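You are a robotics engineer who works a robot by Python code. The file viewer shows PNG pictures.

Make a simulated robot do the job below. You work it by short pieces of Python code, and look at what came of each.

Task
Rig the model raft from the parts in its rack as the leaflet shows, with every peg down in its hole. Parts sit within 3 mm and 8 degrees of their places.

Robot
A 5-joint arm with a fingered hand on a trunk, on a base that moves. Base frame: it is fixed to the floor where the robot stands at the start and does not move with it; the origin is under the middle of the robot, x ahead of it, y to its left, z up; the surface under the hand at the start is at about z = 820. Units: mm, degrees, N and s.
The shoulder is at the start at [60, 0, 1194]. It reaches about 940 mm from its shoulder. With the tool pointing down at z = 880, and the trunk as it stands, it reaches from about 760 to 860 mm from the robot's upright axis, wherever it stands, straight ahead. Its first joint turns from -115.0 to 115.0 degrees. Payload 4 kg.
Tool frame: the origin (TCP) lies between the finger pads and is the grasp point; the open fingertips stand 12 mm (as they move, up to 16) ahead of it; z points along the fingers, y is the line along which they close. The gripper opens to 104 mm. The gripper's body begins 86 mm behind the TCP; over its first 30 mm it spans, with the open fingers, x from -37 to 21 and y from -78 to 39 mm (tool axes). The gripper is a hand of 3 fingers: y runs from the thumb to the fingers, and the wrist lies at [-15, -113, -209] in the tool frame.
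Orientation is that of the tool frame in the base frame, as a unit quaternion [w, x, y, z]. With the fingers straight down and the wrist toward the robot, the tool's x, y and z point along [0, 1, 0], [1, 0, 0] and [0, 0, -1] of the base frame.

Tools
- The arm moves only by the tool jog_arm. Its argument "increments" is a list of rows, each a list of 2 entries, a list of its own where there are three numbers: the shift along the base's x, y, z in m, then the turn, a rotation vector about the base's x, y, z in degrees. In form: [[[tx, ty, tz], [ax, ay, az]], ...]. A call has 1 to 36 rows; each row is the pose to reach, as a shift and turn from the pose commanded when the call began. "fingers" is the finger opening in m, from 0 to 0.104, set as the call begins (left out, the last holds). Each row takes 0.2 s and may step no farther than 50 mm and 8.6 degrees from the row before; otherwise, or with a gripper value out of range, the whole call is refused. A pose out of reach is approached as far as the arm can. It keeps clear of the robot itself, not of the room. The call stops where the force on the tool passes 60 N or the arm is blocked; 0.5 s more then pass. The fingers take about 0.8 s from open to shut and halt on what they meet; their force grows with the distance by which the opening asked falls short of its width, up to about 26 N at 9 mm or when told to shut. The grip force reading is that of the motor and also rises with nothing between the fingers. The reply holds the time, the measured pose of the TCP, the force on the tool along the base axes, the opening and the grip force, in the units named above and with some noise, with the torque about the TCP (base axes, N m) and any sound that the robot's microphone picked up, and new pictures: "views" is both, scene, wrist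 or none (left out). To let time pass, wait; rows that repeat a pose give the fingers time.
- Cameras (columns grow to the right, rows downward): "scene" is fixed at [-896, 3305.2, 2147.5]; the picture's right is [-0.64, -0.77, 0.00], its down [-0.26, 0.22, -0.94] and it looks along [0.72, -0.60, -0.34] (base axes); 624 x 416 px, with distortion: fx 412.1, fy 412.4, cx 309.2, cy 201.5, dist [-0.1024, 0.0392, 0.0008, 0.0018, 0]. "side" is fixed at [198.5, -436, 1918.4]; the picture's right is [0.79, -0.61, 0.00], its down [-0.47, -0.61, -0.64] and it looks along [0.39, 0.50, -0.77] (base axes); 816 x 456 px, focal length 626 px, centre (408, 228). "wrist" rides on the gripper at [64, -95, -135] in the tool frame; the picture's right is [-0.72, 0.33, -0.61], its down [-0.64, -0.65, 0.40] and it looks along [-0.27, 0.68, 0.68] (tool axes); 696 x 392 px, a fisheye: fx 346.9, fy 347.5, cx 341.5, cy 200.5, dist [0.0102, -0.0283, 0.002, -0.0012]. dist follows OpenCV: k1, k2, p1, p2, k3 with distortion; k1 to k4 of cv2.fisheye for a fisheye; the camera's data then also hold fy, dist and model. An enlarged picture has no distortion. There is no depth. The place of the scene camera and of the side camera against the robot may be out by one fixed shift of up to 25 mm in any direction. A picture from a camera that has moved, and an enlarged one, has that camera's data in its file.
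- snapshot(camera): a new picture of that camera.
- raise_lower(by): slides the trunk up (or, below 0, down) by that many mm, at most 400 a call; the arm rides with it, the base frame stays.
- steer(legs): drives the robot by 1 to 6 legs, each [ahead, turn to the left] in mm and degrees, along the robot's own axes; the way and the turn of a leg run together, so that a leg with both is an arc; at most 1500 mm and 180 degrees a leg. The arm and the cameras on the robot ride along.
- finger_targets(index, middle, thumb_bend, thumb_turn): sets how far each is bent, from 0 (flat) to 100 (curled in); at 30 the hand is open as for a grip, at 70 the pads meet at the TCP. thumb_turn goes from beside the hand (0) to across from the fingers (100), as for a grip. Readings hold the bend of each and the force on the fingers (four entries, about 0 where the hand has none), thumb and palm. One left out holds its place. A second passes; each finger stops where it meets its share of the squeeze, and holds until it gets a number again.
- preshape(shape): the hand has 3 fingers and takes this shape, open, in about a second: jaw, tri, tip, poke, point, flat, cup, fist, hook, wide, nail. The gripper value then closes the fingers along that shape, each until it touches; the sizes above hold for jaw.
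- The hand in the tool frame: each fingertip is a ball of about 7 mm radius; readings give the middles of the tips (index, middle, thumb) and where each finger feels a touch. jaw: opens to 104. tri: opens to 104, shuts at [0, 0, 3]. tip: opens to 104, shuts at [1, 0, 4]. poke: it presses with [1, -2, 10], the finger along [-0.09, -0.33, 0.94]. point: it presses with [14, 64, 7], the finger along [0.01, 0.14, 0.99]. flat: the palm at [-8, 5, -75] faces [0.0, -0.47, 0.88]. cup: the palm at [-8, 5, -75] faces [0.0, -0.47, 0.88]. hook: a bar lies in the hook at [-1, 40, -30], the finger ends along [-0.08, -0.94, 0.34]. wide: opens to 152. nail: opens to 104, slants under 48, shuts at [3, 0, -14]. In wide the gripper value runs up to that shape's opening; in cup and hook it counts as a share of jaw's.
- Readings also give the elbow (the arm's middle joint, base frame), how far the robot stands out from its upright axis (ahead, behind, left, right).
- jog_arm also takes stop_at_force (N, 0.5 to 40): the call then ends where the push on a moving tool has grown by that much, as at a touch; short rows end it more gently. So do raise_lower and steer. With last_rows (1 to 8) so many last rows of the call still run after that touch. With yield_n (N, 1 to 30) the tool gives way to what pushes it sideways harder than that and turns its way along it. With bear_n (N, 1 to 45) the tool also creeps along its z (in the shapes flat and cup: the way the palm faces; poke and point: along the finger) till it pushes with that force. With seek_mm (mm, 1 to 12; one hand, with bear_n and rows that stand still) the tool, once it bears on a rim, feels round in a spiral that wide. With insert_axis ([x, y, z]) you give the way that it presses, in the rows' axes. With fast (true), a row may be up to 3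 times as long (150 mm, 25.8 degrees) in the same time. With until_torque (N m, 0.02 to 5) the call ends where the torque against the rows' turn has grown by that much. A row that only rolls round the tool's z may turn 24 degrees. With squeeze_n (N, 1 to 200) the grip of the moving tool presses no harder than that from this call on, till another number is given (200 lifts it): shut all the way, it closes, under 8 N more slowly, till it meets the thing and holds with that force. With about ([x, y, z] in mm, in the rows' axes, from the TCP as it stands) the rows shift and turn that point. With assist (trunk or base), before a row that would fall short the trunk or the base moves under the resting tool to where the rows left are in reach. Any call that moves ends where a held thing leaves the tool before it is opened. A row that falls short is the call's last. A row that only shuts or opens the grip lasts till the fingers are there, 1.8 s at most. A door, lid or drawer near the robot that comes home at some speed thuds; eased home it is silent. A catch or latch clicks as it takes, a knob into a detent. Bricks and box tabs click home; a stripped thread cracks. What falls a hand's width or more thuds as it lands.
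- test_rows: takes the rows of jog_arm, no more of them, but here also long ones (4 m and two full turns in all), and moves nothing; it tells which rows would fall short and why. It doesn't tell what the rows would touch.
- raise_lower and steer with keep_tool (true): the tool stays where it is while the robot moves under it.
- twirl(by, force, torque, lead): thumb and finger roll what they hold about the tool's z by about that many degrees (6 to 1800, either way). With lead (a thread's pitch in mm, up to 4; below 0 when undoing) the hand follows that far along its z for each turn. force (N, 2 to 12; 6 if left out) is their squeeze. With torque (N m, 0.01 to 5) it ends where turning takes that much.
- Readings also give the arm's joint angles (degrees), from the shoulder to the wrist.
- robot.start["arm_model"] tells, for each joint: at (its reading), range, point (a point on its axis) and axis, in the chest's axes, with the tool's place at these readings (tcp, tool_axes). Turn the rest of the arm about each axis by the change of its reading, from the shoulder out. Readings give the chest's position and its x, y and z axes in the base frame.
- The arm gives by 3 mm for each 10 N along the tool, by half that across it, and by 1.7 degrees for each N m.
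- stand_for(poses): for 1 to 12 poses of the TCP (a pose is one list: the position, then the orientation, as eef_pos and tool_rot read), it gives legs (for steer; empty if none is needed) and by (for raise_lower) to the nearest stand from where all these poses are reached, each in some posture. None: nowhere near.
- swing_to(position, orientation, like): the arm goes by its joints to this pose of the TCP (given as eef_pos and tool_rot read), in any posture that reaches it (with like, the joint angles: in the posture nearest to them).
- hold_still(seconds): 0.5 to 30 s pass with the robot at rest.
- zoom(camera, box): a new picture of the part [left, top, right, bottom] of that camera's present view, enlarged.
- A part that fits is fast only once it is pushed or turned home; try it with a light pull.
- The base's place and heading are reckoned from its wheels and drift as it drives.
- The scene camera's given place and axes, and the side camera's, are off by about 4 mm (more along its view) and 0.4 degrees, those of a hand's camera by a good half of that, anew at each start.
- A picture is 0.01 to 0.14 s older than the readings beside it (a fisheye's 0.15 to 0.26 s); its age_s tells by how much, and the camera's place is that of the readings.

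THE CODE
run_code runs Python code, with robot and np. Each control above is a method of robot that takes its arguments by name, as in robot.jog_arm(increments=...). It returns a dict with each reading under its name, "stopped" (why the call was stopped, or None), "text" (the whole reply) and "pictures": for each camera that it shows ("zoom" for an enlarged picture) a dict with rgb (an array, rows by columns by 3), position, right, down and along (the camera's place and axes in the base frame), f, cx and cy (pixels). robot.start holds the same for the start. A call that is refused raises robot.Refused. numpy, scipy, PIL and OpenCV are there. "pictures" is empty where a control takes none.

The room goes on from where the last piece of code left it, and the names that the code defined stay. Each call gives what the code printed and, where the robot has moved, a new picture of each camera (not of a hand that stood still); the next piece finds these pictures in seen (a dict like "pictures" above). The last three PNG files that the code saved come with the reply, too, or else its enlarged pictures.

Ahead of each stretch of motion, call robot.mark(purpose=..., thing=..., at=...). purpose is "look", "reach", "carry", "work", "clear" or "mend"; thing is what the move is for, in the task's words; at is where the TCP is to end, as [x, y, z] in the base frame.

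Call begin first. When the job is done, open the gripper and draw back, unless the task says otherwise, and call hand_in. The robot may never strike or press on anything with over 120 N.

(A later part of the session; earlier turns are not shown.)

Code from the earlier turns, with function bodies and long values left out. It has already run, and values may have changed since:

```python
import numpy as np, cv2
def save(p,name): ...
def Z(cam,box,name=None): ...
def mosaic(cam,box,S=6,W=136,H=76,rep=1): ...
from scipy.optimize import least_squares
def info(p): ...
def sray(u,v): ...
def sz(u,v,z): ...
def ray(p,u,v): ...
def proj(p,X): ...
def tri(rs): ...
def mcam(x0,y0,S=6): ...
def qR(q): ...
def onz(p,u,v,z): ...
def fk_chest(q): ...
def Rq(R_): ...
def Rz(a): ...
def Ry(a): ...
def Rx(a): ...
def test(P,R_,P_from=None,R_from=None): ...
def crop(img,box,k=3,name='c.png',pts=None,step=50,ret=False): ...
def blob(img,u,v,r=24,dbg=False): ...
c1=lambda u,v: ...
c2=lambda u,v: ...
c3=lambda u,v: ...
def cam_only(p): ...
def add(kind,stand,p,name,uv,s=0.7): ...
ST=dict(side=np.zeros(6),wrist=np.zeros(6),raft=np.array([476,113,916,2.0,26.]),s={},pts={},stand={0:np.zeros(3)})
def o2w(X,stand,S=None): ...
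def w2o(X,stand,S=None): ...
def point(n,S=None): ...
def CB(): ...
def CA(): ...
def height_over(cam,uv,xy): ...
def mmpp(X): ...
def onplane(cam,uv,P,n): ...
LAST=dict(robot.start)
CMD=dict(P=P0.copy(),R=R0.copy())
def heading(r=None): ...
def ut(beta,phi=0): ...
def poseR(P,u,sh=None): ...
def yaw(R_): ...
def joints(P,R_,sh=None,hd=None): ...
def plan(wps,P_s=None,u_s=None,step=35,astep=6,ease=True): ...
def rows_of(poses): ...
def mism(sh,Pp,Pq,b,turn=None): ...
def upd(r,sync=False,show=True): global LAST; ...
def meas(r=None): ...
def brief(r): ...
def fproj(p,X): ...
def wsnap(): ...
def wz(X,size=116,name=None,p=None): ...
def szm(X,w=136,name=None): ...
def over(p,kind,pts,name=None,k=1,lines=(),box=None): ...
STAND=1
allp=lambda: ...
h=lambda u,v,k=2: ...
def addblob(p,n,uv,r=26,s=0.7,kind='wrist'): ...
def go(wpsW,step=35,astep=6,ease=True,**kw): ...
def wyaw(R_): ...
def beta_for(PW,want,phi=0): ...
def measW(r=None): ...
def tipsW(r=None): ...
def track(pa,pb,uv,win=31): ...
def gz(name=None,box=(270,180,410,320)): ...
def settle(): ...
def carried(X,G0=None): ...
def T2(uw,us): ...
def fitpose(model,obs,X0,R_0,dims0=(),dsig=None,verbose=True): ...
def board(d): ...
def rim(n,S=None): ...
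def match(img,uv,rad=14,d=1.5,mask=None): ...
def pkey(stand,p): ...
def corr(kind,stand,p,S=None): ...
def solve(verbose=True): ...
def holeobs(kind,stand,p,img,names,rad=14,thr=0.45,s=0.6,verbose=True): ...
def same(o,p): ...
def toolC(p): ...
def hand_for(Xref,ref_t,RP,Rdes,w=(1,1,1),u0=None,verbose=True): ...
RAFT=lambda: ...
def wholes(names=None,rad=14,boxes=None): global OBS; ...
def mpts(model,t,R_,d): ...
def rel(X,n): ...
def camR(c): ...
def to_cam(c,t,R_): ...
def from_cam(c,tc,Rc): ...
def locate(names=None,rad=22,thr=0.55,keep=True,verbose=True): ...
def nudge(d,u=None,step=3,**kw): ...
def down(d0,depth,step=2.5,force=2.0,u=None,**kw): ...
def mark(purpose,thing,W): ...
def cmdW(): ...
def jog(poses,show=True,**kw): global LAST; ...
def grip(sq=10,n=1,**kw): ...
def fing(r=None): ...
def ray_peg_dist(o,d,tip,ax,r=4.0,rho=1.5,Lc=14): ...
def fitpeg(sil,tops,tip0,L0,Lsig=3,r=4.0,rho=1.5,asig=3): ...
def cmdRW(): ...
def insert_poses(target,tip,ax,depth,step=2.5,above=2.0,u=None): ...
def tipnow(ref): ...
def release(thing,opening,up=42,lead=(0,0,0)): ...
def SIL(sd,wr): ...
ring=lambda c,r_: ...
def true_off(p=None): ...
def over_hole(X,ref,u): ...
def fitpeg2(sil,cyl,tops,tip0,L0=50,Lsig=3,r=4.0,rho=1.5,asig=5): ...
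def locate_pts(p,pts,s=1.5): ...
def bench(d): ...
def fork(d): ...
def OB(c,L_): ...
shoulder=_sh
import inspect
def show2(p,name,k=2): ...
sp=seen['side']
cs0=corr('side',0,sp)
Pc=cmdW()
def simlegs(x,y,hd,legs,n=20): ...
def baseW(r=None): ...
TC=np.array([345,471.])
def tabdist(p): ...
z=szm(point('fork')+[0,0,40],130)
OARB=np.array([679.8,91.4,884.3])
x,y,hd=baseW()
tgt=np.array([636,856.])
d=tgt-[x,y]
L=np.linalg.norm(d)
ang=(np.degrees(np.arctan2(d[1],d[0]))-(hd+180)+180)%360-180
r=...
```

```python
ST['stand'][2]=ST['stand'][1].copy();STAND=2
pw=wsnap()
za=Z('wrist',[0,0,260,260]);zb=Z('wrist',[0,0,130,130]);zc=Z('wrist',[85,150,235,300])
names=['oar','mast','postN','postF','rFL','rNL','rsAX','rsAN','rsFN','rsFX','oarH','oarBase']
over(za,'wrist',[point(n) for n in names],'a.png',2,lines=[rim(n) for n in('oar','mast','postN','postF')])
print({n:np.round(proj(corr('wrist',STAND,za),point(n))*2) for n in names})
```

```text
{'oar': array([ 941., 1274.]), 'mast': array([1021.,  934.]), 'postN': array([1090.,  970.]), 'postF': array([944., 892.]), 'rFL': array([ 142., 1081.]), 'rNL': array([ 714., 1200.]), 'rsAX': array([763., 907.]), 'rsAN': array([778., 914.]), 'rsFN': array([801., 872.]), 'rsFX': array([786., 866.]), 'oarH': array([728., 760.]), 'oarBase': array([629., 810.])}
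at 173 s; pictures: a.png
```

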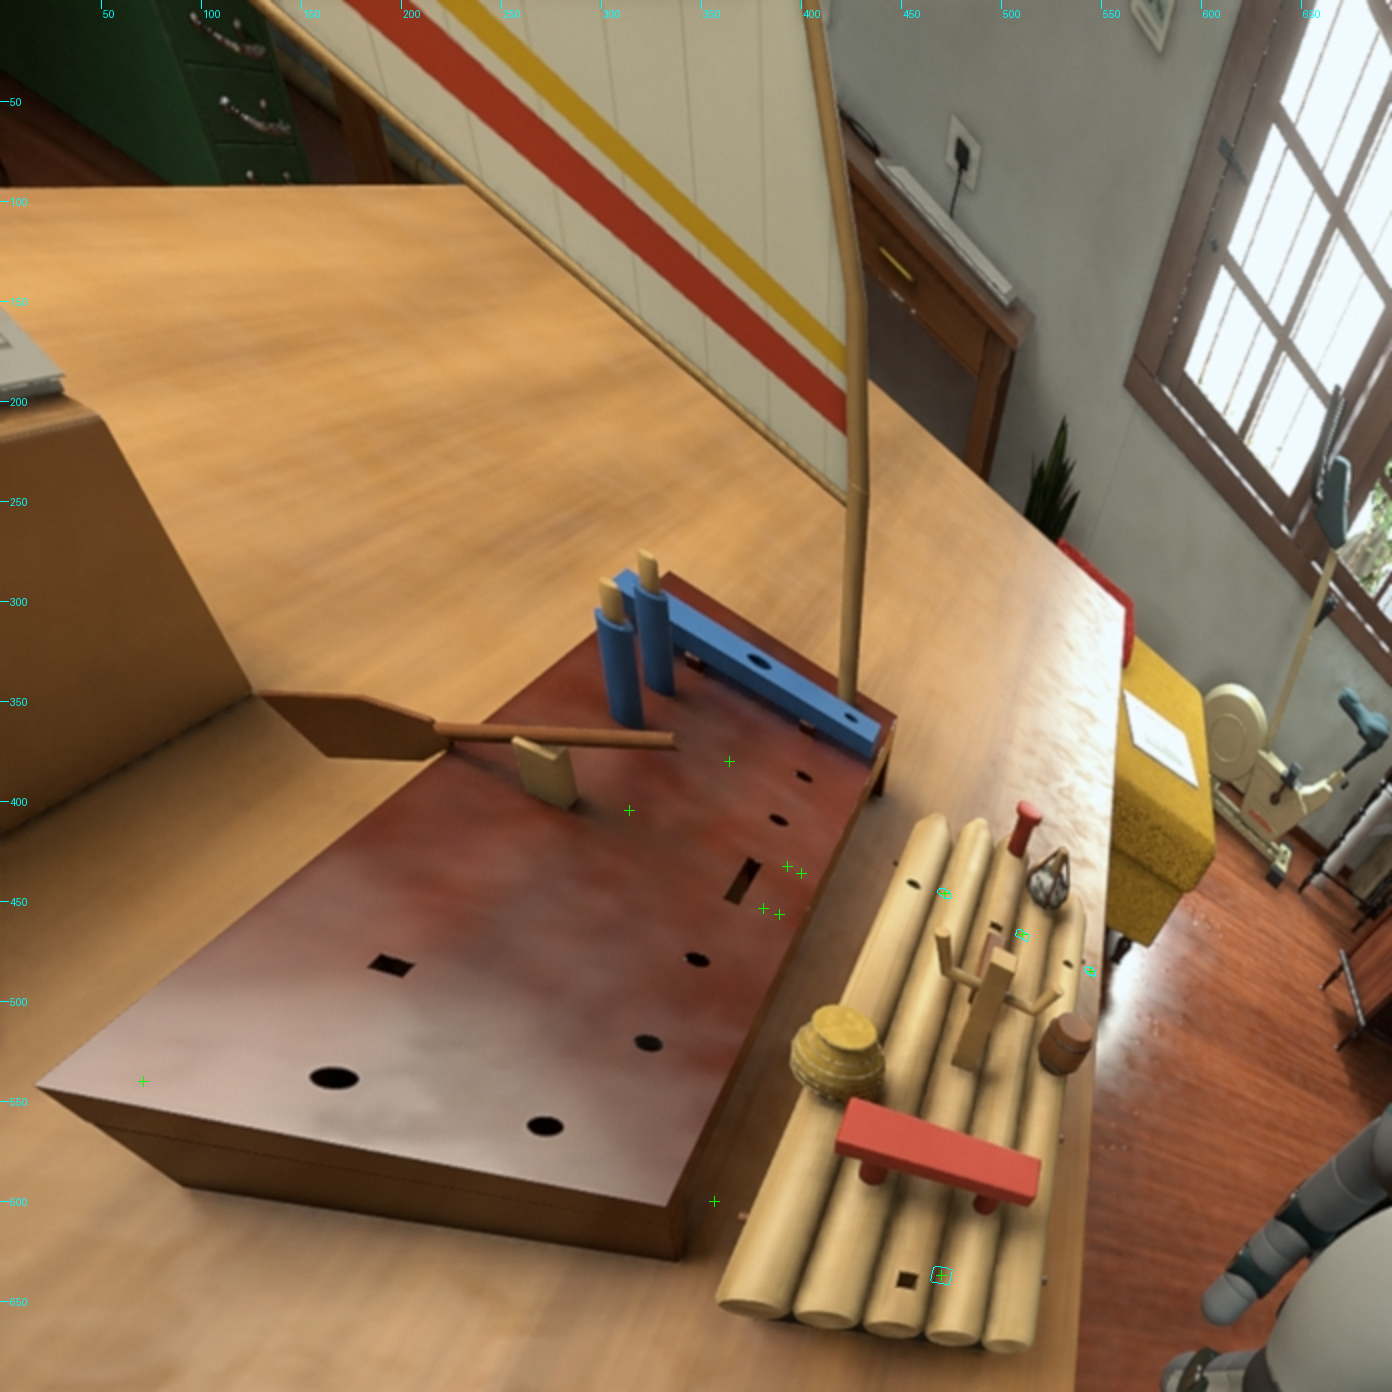

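```python
def fitstand(p,pts,s=1.0):
    def res(e):
        ST['stand'][STAND]=e;c=corr('wrist',STAND,p)
        return np.concatenate([(proj(c,point(n) if isinstance(n,str) else n)-h(*uv))/s for n,uv in pts])
    sol=least_squares(res,ST['stand'][STAND].copy(),loss='soft_l1');r_=res(sol.x);print('stand',sol.x,'rms %.2f'%np.sqrt(np.mean(r_**2)),np.round(r_,1))
fitstand(za,[('oar',(907,1280)),('mast',(996,927)),('postN',(1068,964)),('postF',(913,884)),('rFL',(36,1085)),('rNL',(667,1206)),('rsAX',(724,900)),('rsAN',(740,906)),('rsFN',(762,863)),('rsFX',(748,858)),('thN',(851,717)),('thM',(759,661)),('rNR',(896,715)),('rFR',(668,572))])
print(baseW())
sh=shoulder()
for b in(-6,-4,-2,0,2):
    P_=w2o(OARB+[0,0,22],STAND);R_=poseR(P_,ut(b));print(b,wyaw(R_),joints(P_,R_))
zo=szm(OARB+[15,0,15],80);show2(zo,'b.png')
zw=Z('wrist',[5,0,105,100]);show2(zw,'a.png')
```

```text
stand [-15.96 -16.54  -1.41] rms 0.48 [ 0.8 -0.2  0.3 -0.3  0.2 -0.1  0.6 -0.2 -0.5  0.2  0.3 -0.3 -0.7 -0.3 -0.4  0.2  0.7  0.3  0.1 -0.8 -0.4  0.6 -0.4  0.5  0.7  0.5  0.3 -1. ]
(np.float64(639.4029798452168), np.float64(857.5074851147803), np.float64(177.09089647207867))
-6 -92.07136593620857 [261.1  71.9  49.   21.7 662.5]
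-4 -89.32416536034408 [261.   72.3  48.1  22.4 664.2]
-2 -86.54253369459518 [260.8  72.5  47.4  23.  665.4]
0 -83.74155803931289 [260.7  72.7  47.   23.3 666.3]
2 -80.93686622185288 [260.5  72.8  46.7  23.4 666.8]
at 173 s; pictures: b.png, a.png
```

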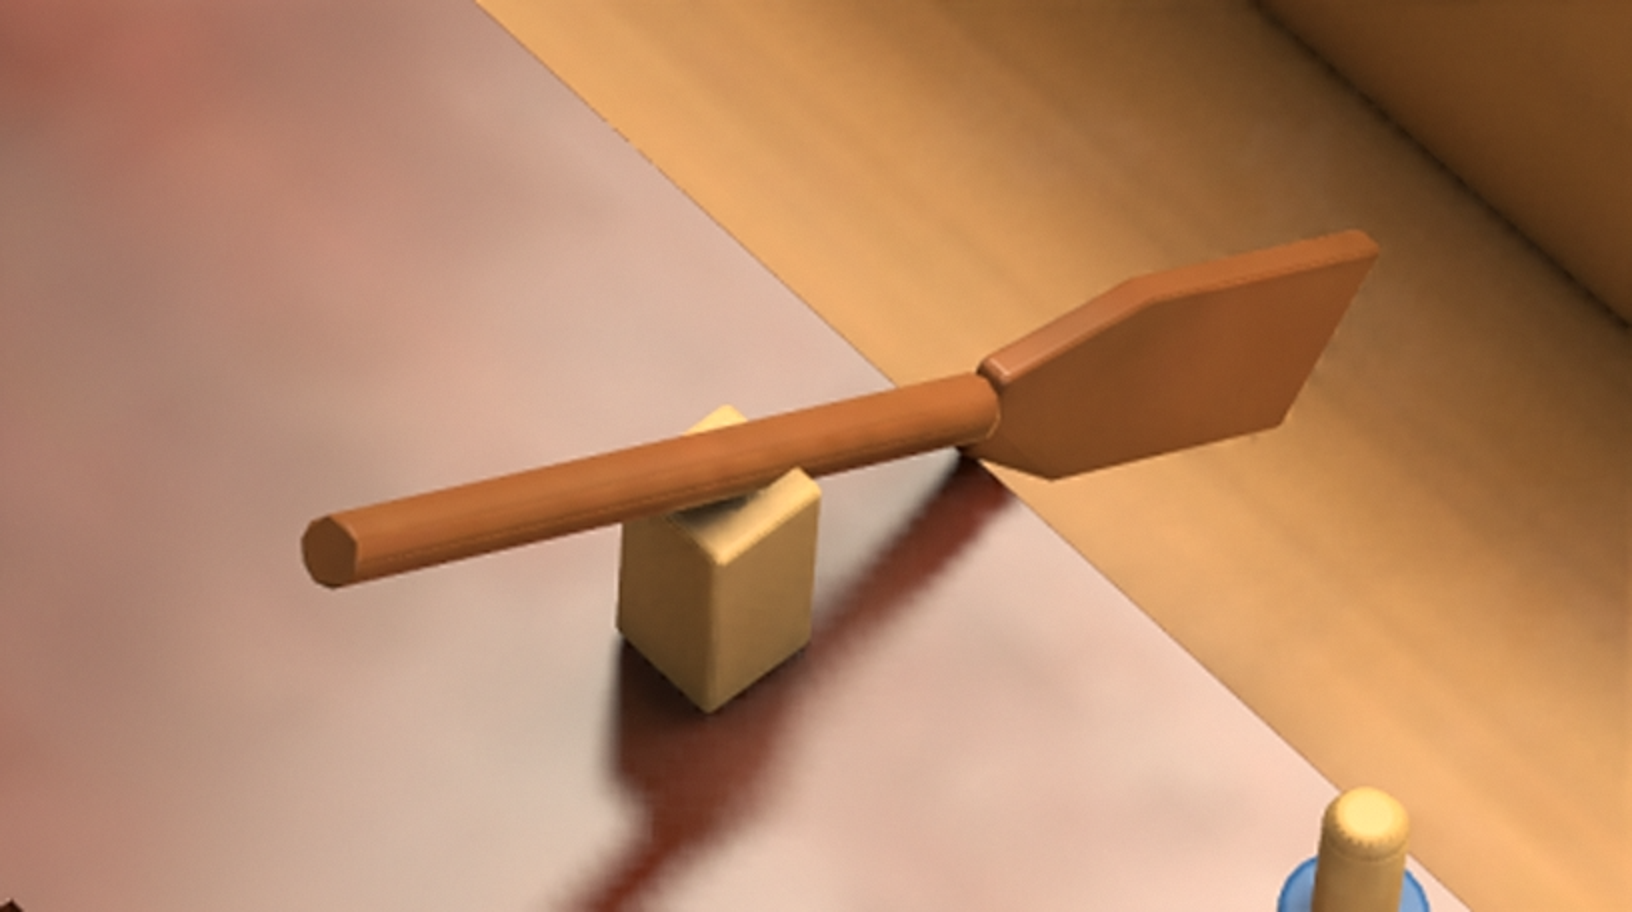

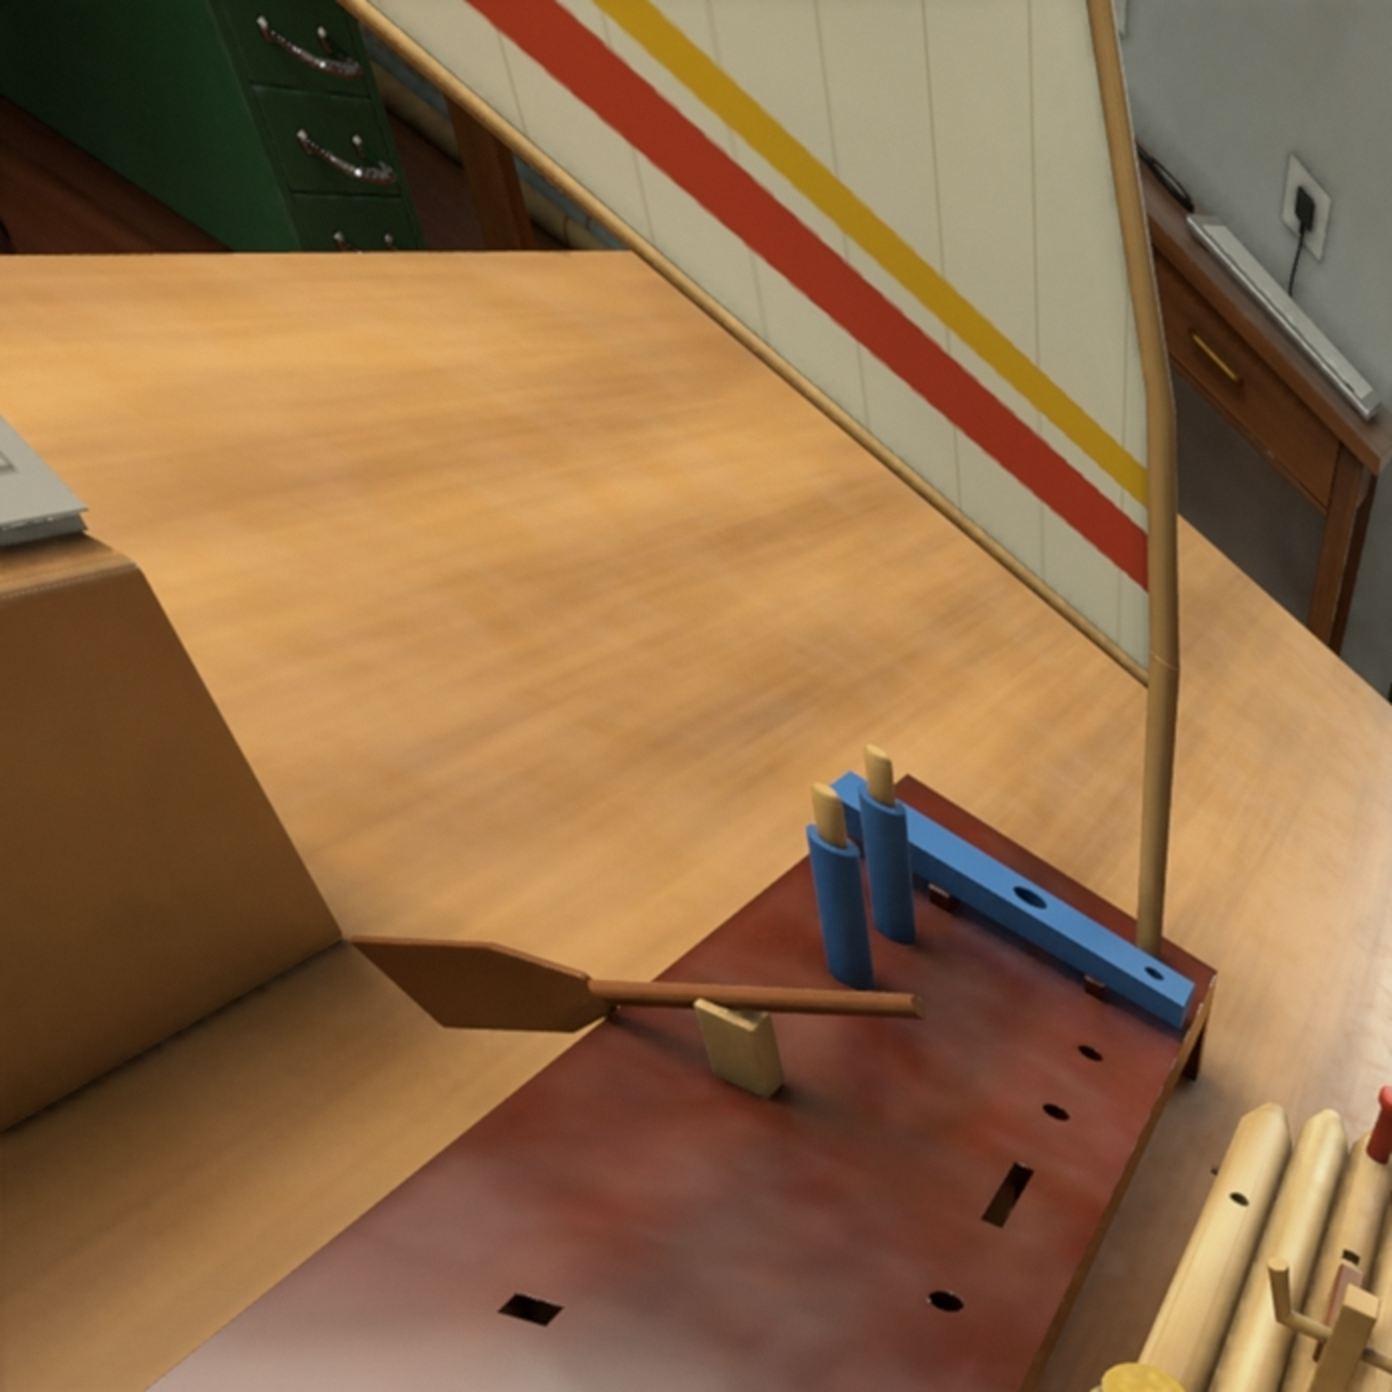

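```python
def oar(d):
    a,Hb,hx,hz,x1,z1,x2,z2,x3,z3,x4,z4,tb_,pa,Lp=d;M={}
    for n,sy in(('a',1),('f',-1)):
        for m,sx in(('n',-1),('x',1)):
            M['b'+n+m]=[sx*a,sy*a,0];M['t'+n+m]=[sx*a,sy*a,Hb];M['p'+n+m]=[sx*pa,sy*pa,-Lp]
        for k,(x,z) in zip(('TT','TB','SB','ST'),((x1,z1),(x2,z2),(x3,z3),(x4,z4))): M[k+n]=[x,sy*tb_,z]
    M['H']=[hx,0,hz];return M
OD=np.array([6.5,25,-51,61,92,-12,78,-35,45,-14,60,8,2,3.97,18.5])
cs=corr('side',0,zo);cw=corr('wrist',STAND,zw)
obs=OB(cs,[('bfn',(709,714),1),('tfn',(718,563),1.5),('ban',(616,632),1),('bfx',(811,645),1),('tfx',(821,488),1),('tax',(727,404),1),('H',(328,551),1),('TTf',(1381,252),1),('TBf',(1281,428),1),('SBf',(1052,479),1),('STf',(1155,303),2),('TTa',(1358,229),1),('STa',(1132,279),2)])+OB(cw,[('tax',(695,1002),1),('tan',(755,1022),1),('bax',(714,1074),1),('ban',(766,1097),1),('bfn',(784,1084),1),('H',(918,1006),1),('TTa',(350,939),1),('TBa',(444,1027),1),('SBa',(575,1032),1),('STa',(492,948),2)])
to,Ro,OD=fitpose(oar,obs,OARB,Rz(3.1),OD,dsig=np.r_[1,2,np.ones(10)*20,1,.01,.01])
# hand mesh clearance: what do I know of the open tip shape
print(LAST['fingertips'])
```

```text
t [680.45  89.9  884.74] rot [ 0.02 -0.73  2.8 ] dims [  6.63  26.46 -50.48  62.04  90.07 -14.41  77.85 -34.31  44.22 -12.32  56.91   6.55   1.75   3.97  18.5 ] rms 0.71 sd [0.18 0.16 0.33 0.38 0.51 0.22]
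[[0.5, 13.3, 4.1], [-9.0, -4.2, -47.1], [-0.1, -15.7, 3.0]]
at 173 s; pictures: none, as the robot has not moved
```

```python
print('box',onz(cs0,373.5,165.5,817),onz(cs0,502,276,817))
G=to+Ro@[0,0,18+3.5]
bo=beta_for(G,2.8-90);print(bo)
uo=ut(bo)
mark('reach','oar',G)
r=go([(np.array([600,190,1030.]),uo),(G+[0,0,80],uo),(G+[0,0,38],uo)],step=40,fingers=0.030)
settle()
print(LAST['bend'],LAST['fingertips'])
g1=wz(to+[0,0,25],130);b1=szm(to+[0,0,45],100);show2(g1,'a.png');show2(b1,'b.png')
```

```text
box [796.91 482.59 817.  ] [822.83  48.61 817.  ]
-2.4822430309921923
t 177.0 stop None P [694.8 110.2 941.3] dP [-1.14  0.2  -2.94] dR [0.02 0.07 0.15] yaw -85.6 F [-0.2, 0.1, 0.6] open 30.7 grip 0.0 ff [0.0, 0.0, 0.0, 0.0, 0.0, 0.0]
[58.0, 93.0, 59.0, 100.0] [[0.2, 21.9, 4.0], [-9.0, -4.2, -47.1], [-0.6, -22.8, 2.3]]
at 178 s; pictures: scene, wrist, side, a.png, b.png
```

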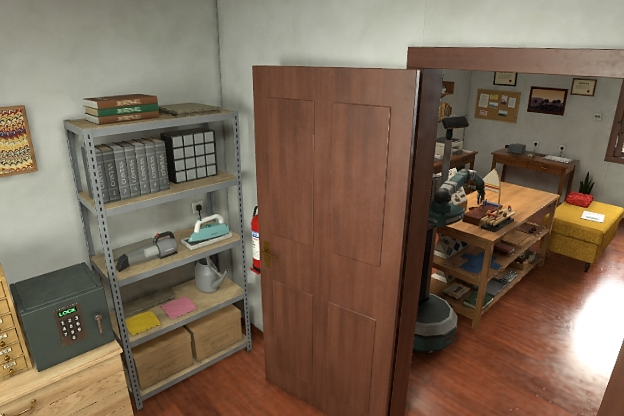

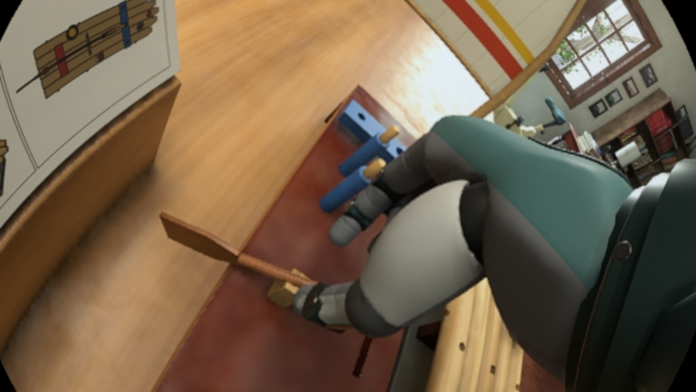

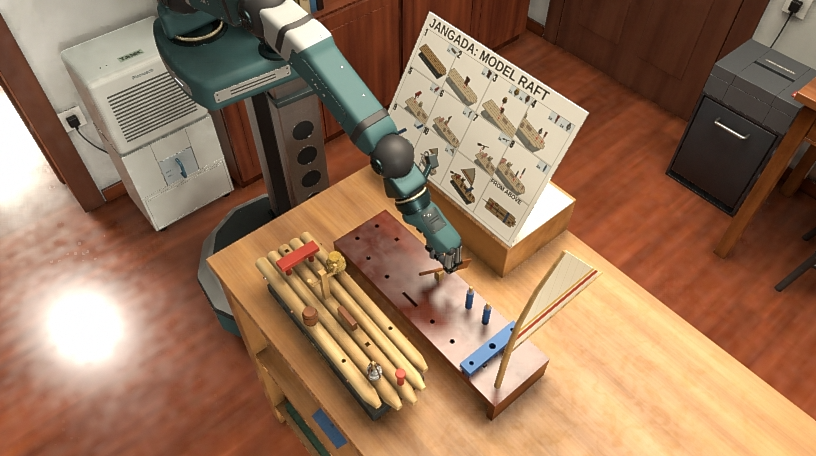

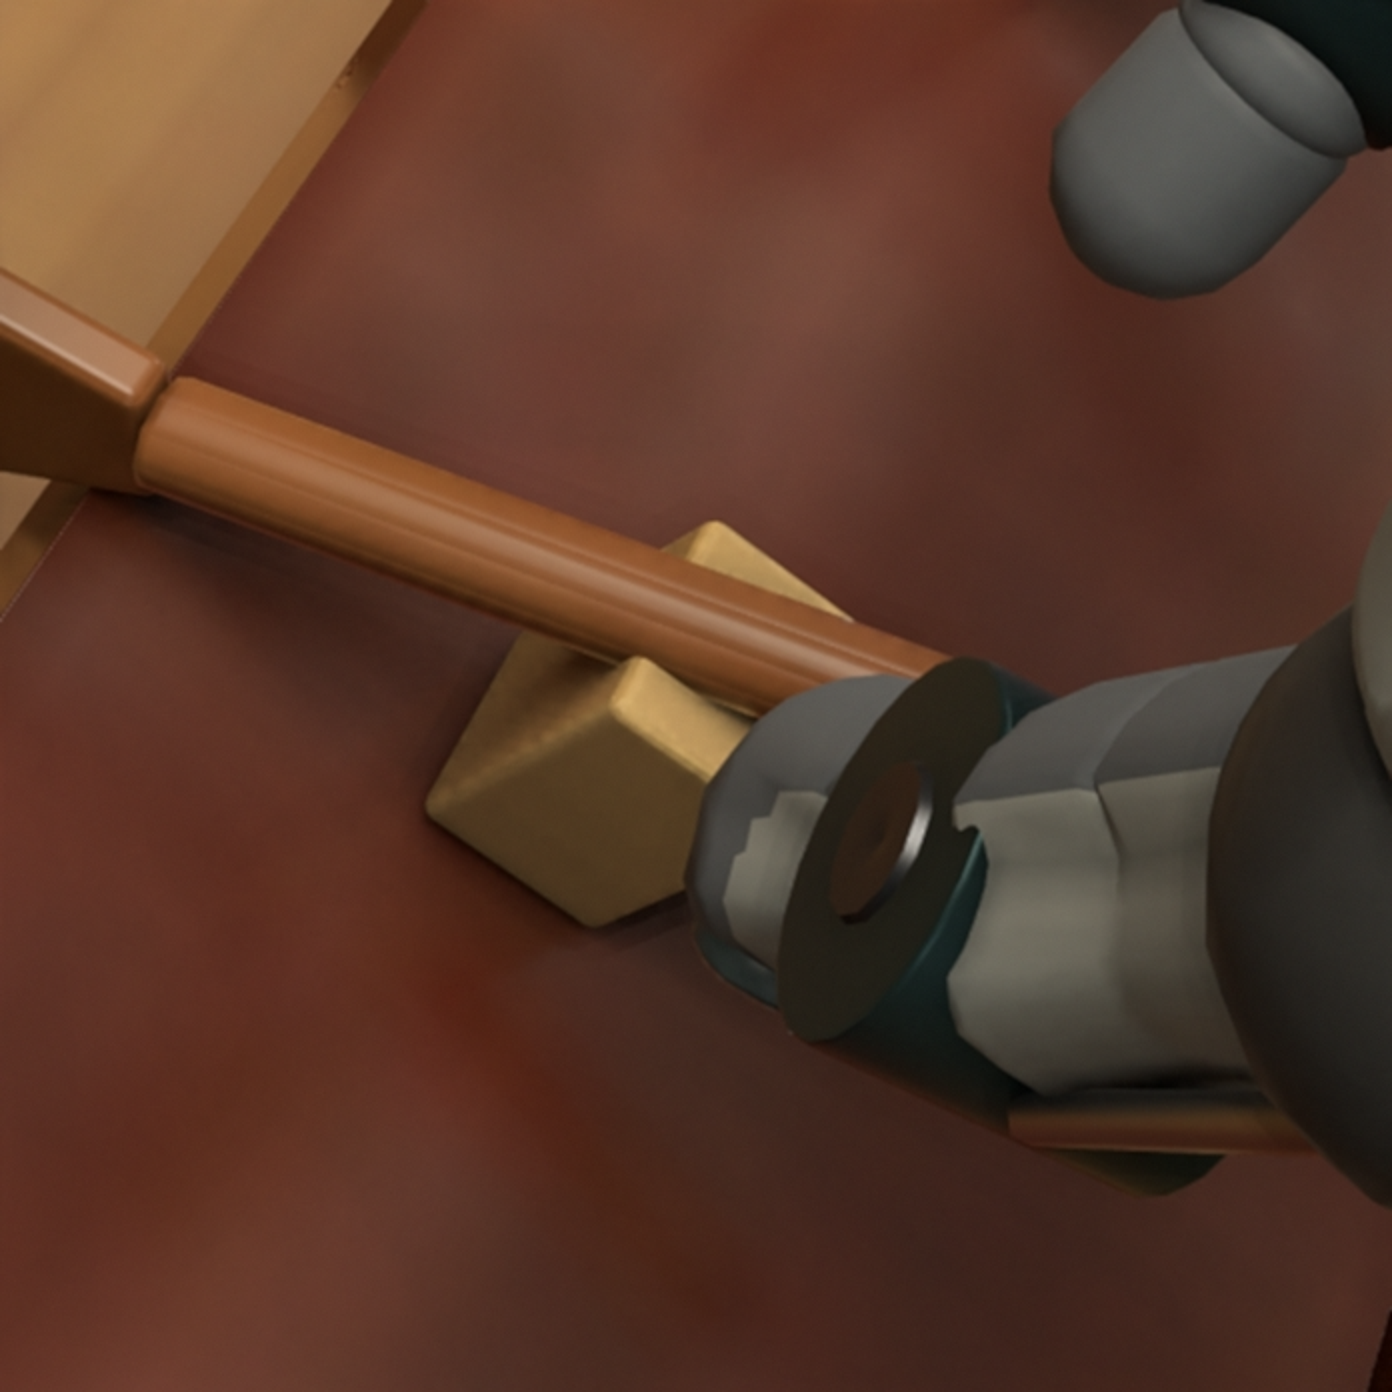

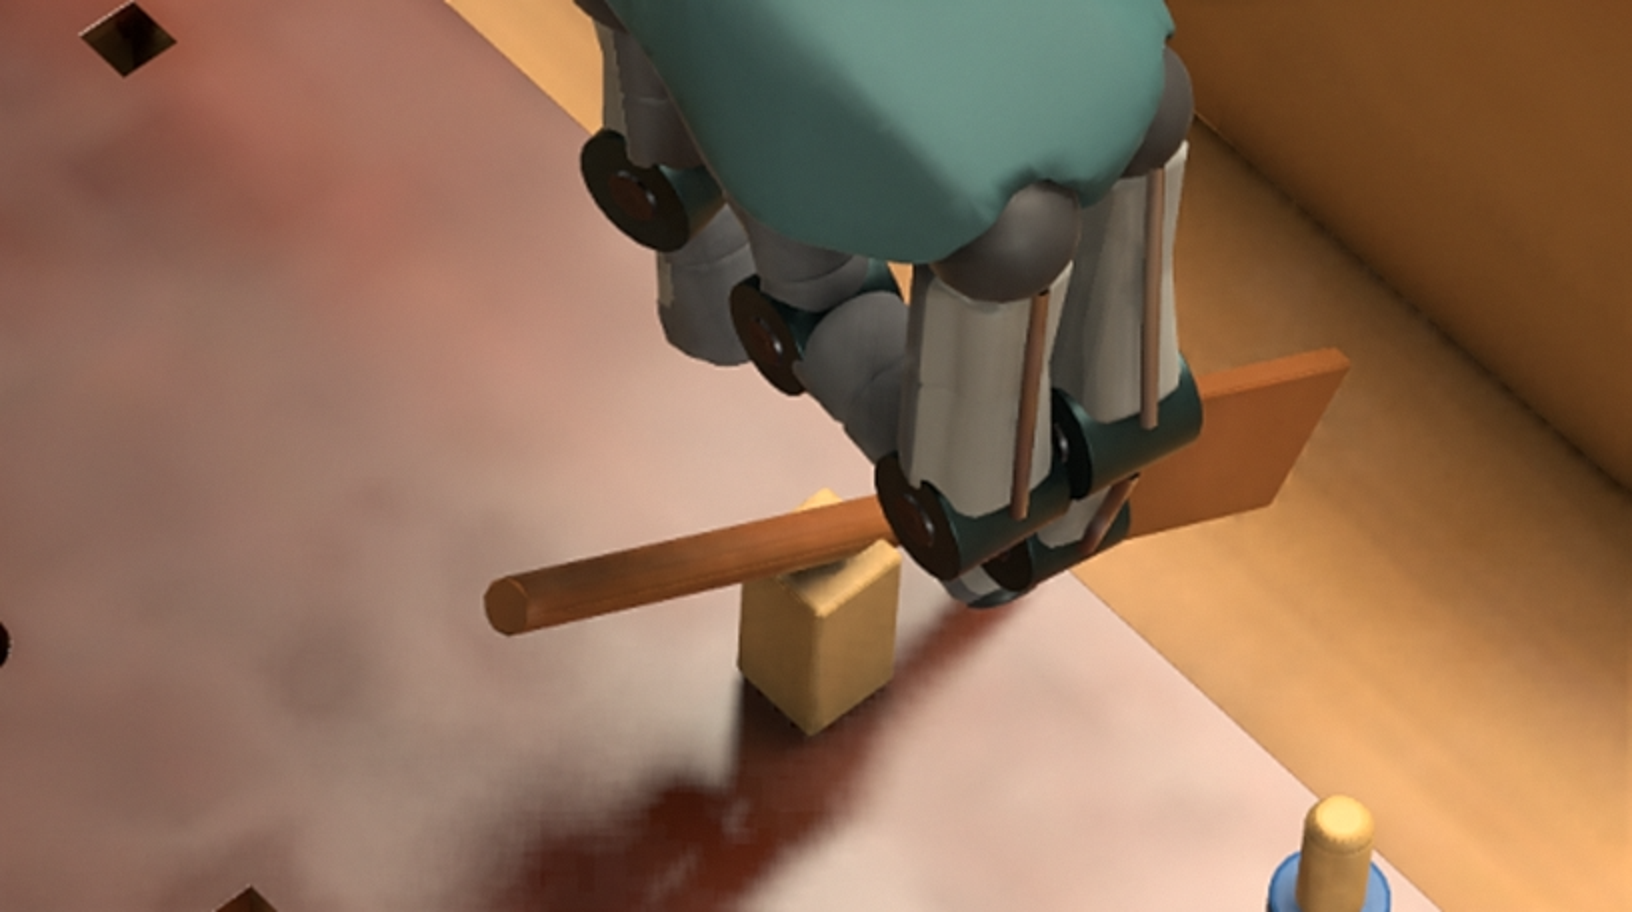

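```python
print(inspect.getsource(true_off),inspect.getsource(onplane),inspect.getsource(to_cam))
cs=corr('side',0,b1)
Mo=oar(OD);W=lambda n:to+Ro@np.array(Mo[n])
p=g1
cw=locate_pts(g1,[(W('bax'),h(424,808)),(W('ban'),h(594,929)),(W('tax'),h(617,702)),(W('tfx'),h(712,520))],s=3)
Pt,Rt=measW(LAST);print('meas',Pt,'cmd',cmdW())
print(true_off(g1) if True else 0)
```

```text
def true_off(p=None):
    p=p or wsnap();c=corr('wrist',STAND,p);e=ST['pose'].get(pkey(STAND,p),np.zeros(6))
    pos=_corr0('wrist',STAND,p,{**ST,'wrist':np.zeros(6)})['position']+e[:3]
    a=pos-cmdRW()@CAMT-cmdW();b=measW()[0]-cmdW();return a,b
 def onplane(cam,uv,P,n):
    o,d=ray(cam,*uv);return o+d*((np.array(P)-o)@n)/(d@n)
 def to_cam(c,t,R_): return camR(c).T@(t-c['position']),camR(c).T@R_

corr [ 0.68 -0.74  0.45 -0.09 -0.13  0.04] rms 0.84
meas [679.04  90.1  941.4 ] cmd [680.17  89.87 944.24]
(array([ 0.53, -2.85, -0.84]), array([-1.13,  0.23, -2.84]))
at 178 s; pictures: none, as the robot has not moved
```

```python
off=true_off(g1)[0];Pt=cmdW()+off;Rt=cmdRW()
for xx in(-16,-18,-20):
    for uv in [(772,342),(912,522)]:
        X=onplane(cs,h(*uv),Pt+Rt@[xx,0,0],Rt[:,0]);print(xx,uv,Rt.T@(X-Pt))
tw=Pt+np.array(LAST['fingertips'])@Rt.T
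def circ(c,X,r):
    d=X-c['position'];d/=np.linalg.norm(d);a=np.cross(d,[0,0,1]);a/=np.linalg.norm(a);b=np.cross(d,a)
    return [X+r*(a*np.cos(t)+b*np.sin(t)) for t in np.linspace(0,2*np.pi,30)]
over(b1,'side',tw,'b.png',2,lines=[circ(cs,X,7) for X in tw])
over(g1,'wrist',tw,'a.png',1,lines=[circ(cw,X,7) for X in tw])
```

```text
-16 (772, 342) [-16.     3.33 -31.11]
-16 (912, 522) [-16.    27.27 -21.16]
-18 (772, 342) [-18.     5.53 -35.36]
-18 (912, 522) [-18.    29.37 -25.45]
-20 (772, 342) [-20.     7.73 -39.6 ]
-20 (912, 522) [-20.    31.46 -29.73]
at 178 s; pictures: b.png, a.png
```

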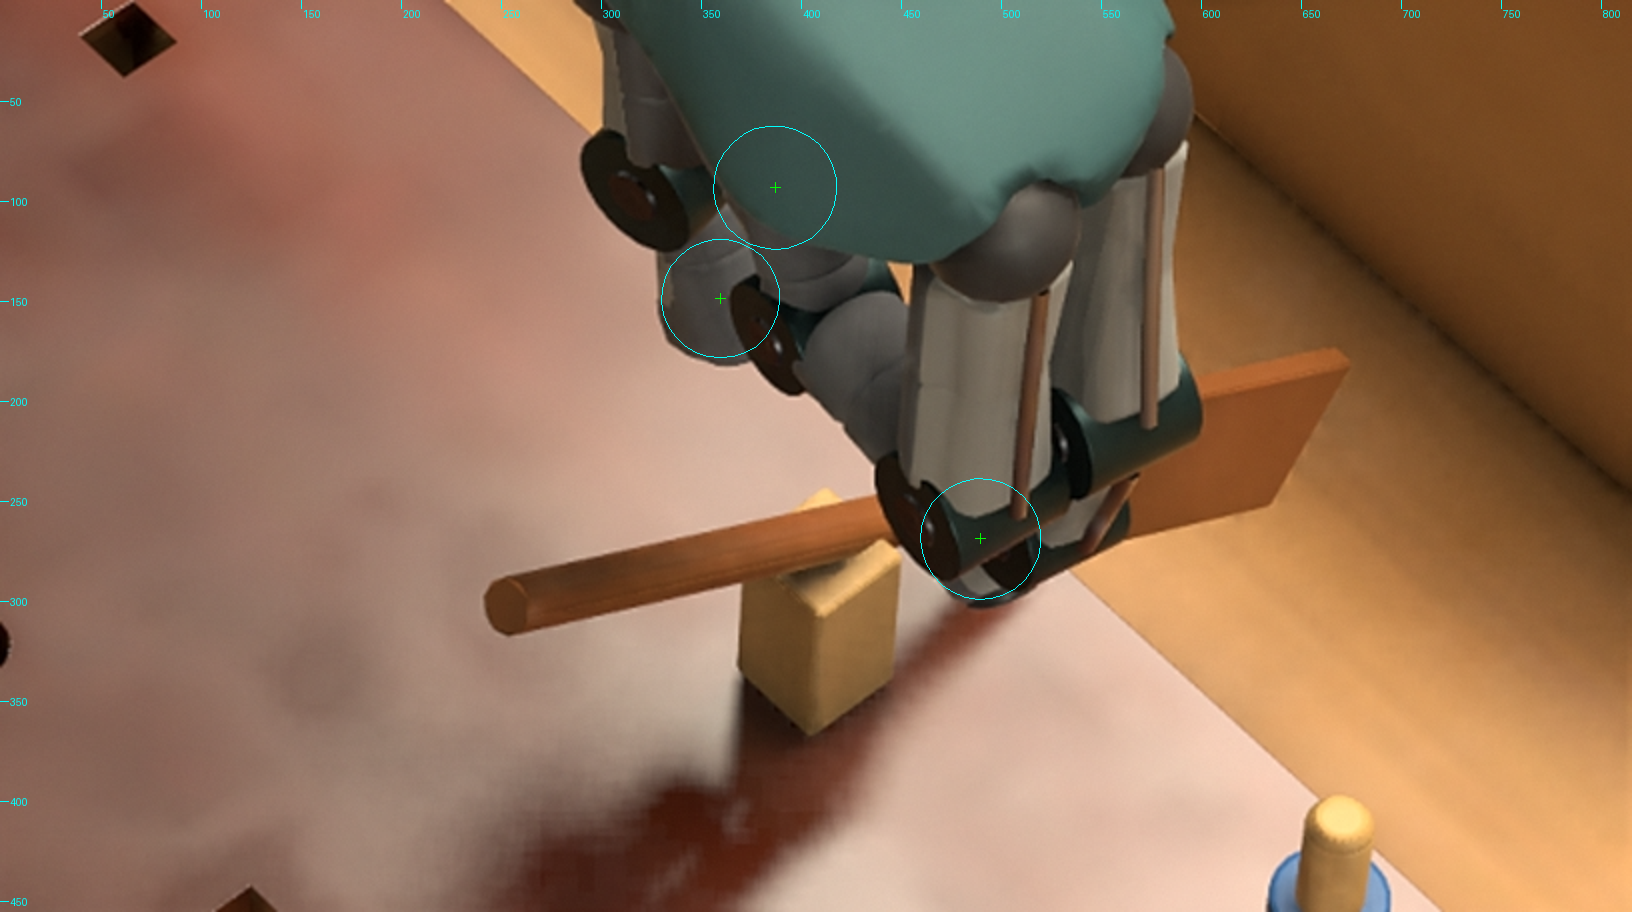

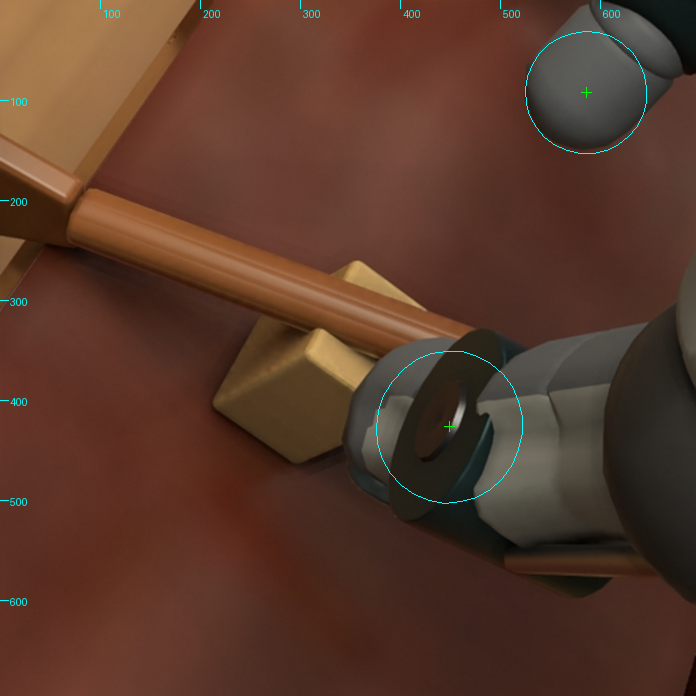

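```python
OFF=off+[0,0,-0.5]
Gt=to+Ro@[0.4,0,19+3.5]+1.0*Rt[:,1];Gc=Gt-OFF
mark('reach','oar',Gc)
r=go([(Gc+[0,0,20],uo),(Gc,uo)],step=8,ease=False,stop_at_force=2.0)
if not r['stopped']:
    r=grip(9)
    settle()
    print(LAST['bend'],LAST['fingertips'],LAST['touch'])
g1=wz(to+[15,0,15],130);b1=szm(to+[10,0,25],100);show2(g1,'a.png');show2(b1,'b.png')
```

```text
t 179.5 stop None P [696.9 111.9 909.2] dP [1.1  0.03 0.62] dR [0.02 0.07 0.14] yaw -85.6 F [1.2, 0.9, -0.7] open 30.7 grip 0.1 ff [0.1, 0.0, 0.0, 0.0, 0.0, 0.0]
t 181.2 stop None P [696.7 111.8 909.6] dP [ 0.9  -0.07  1.02] dR [0.02 0.07 0.14] yaw -85.6 F [-0.6, 0.7, -0.3] open 11.7 grip 9.0 ff [7.0, 0.0, 0.1, 0.0, 7.3, 0.0]
[66.0, 99.0, 66.0, 100.0] [[1.4, 12.1, 3.7], [-7.3, -3.0, -56.0], [-0.2, -11.8, 3.0]] [[1.3, 6.5, 4.0], None, [1.1, -7.4, 3.3]]
at 182 s; pictures: scene, wrist, side, a.png, b.png
```

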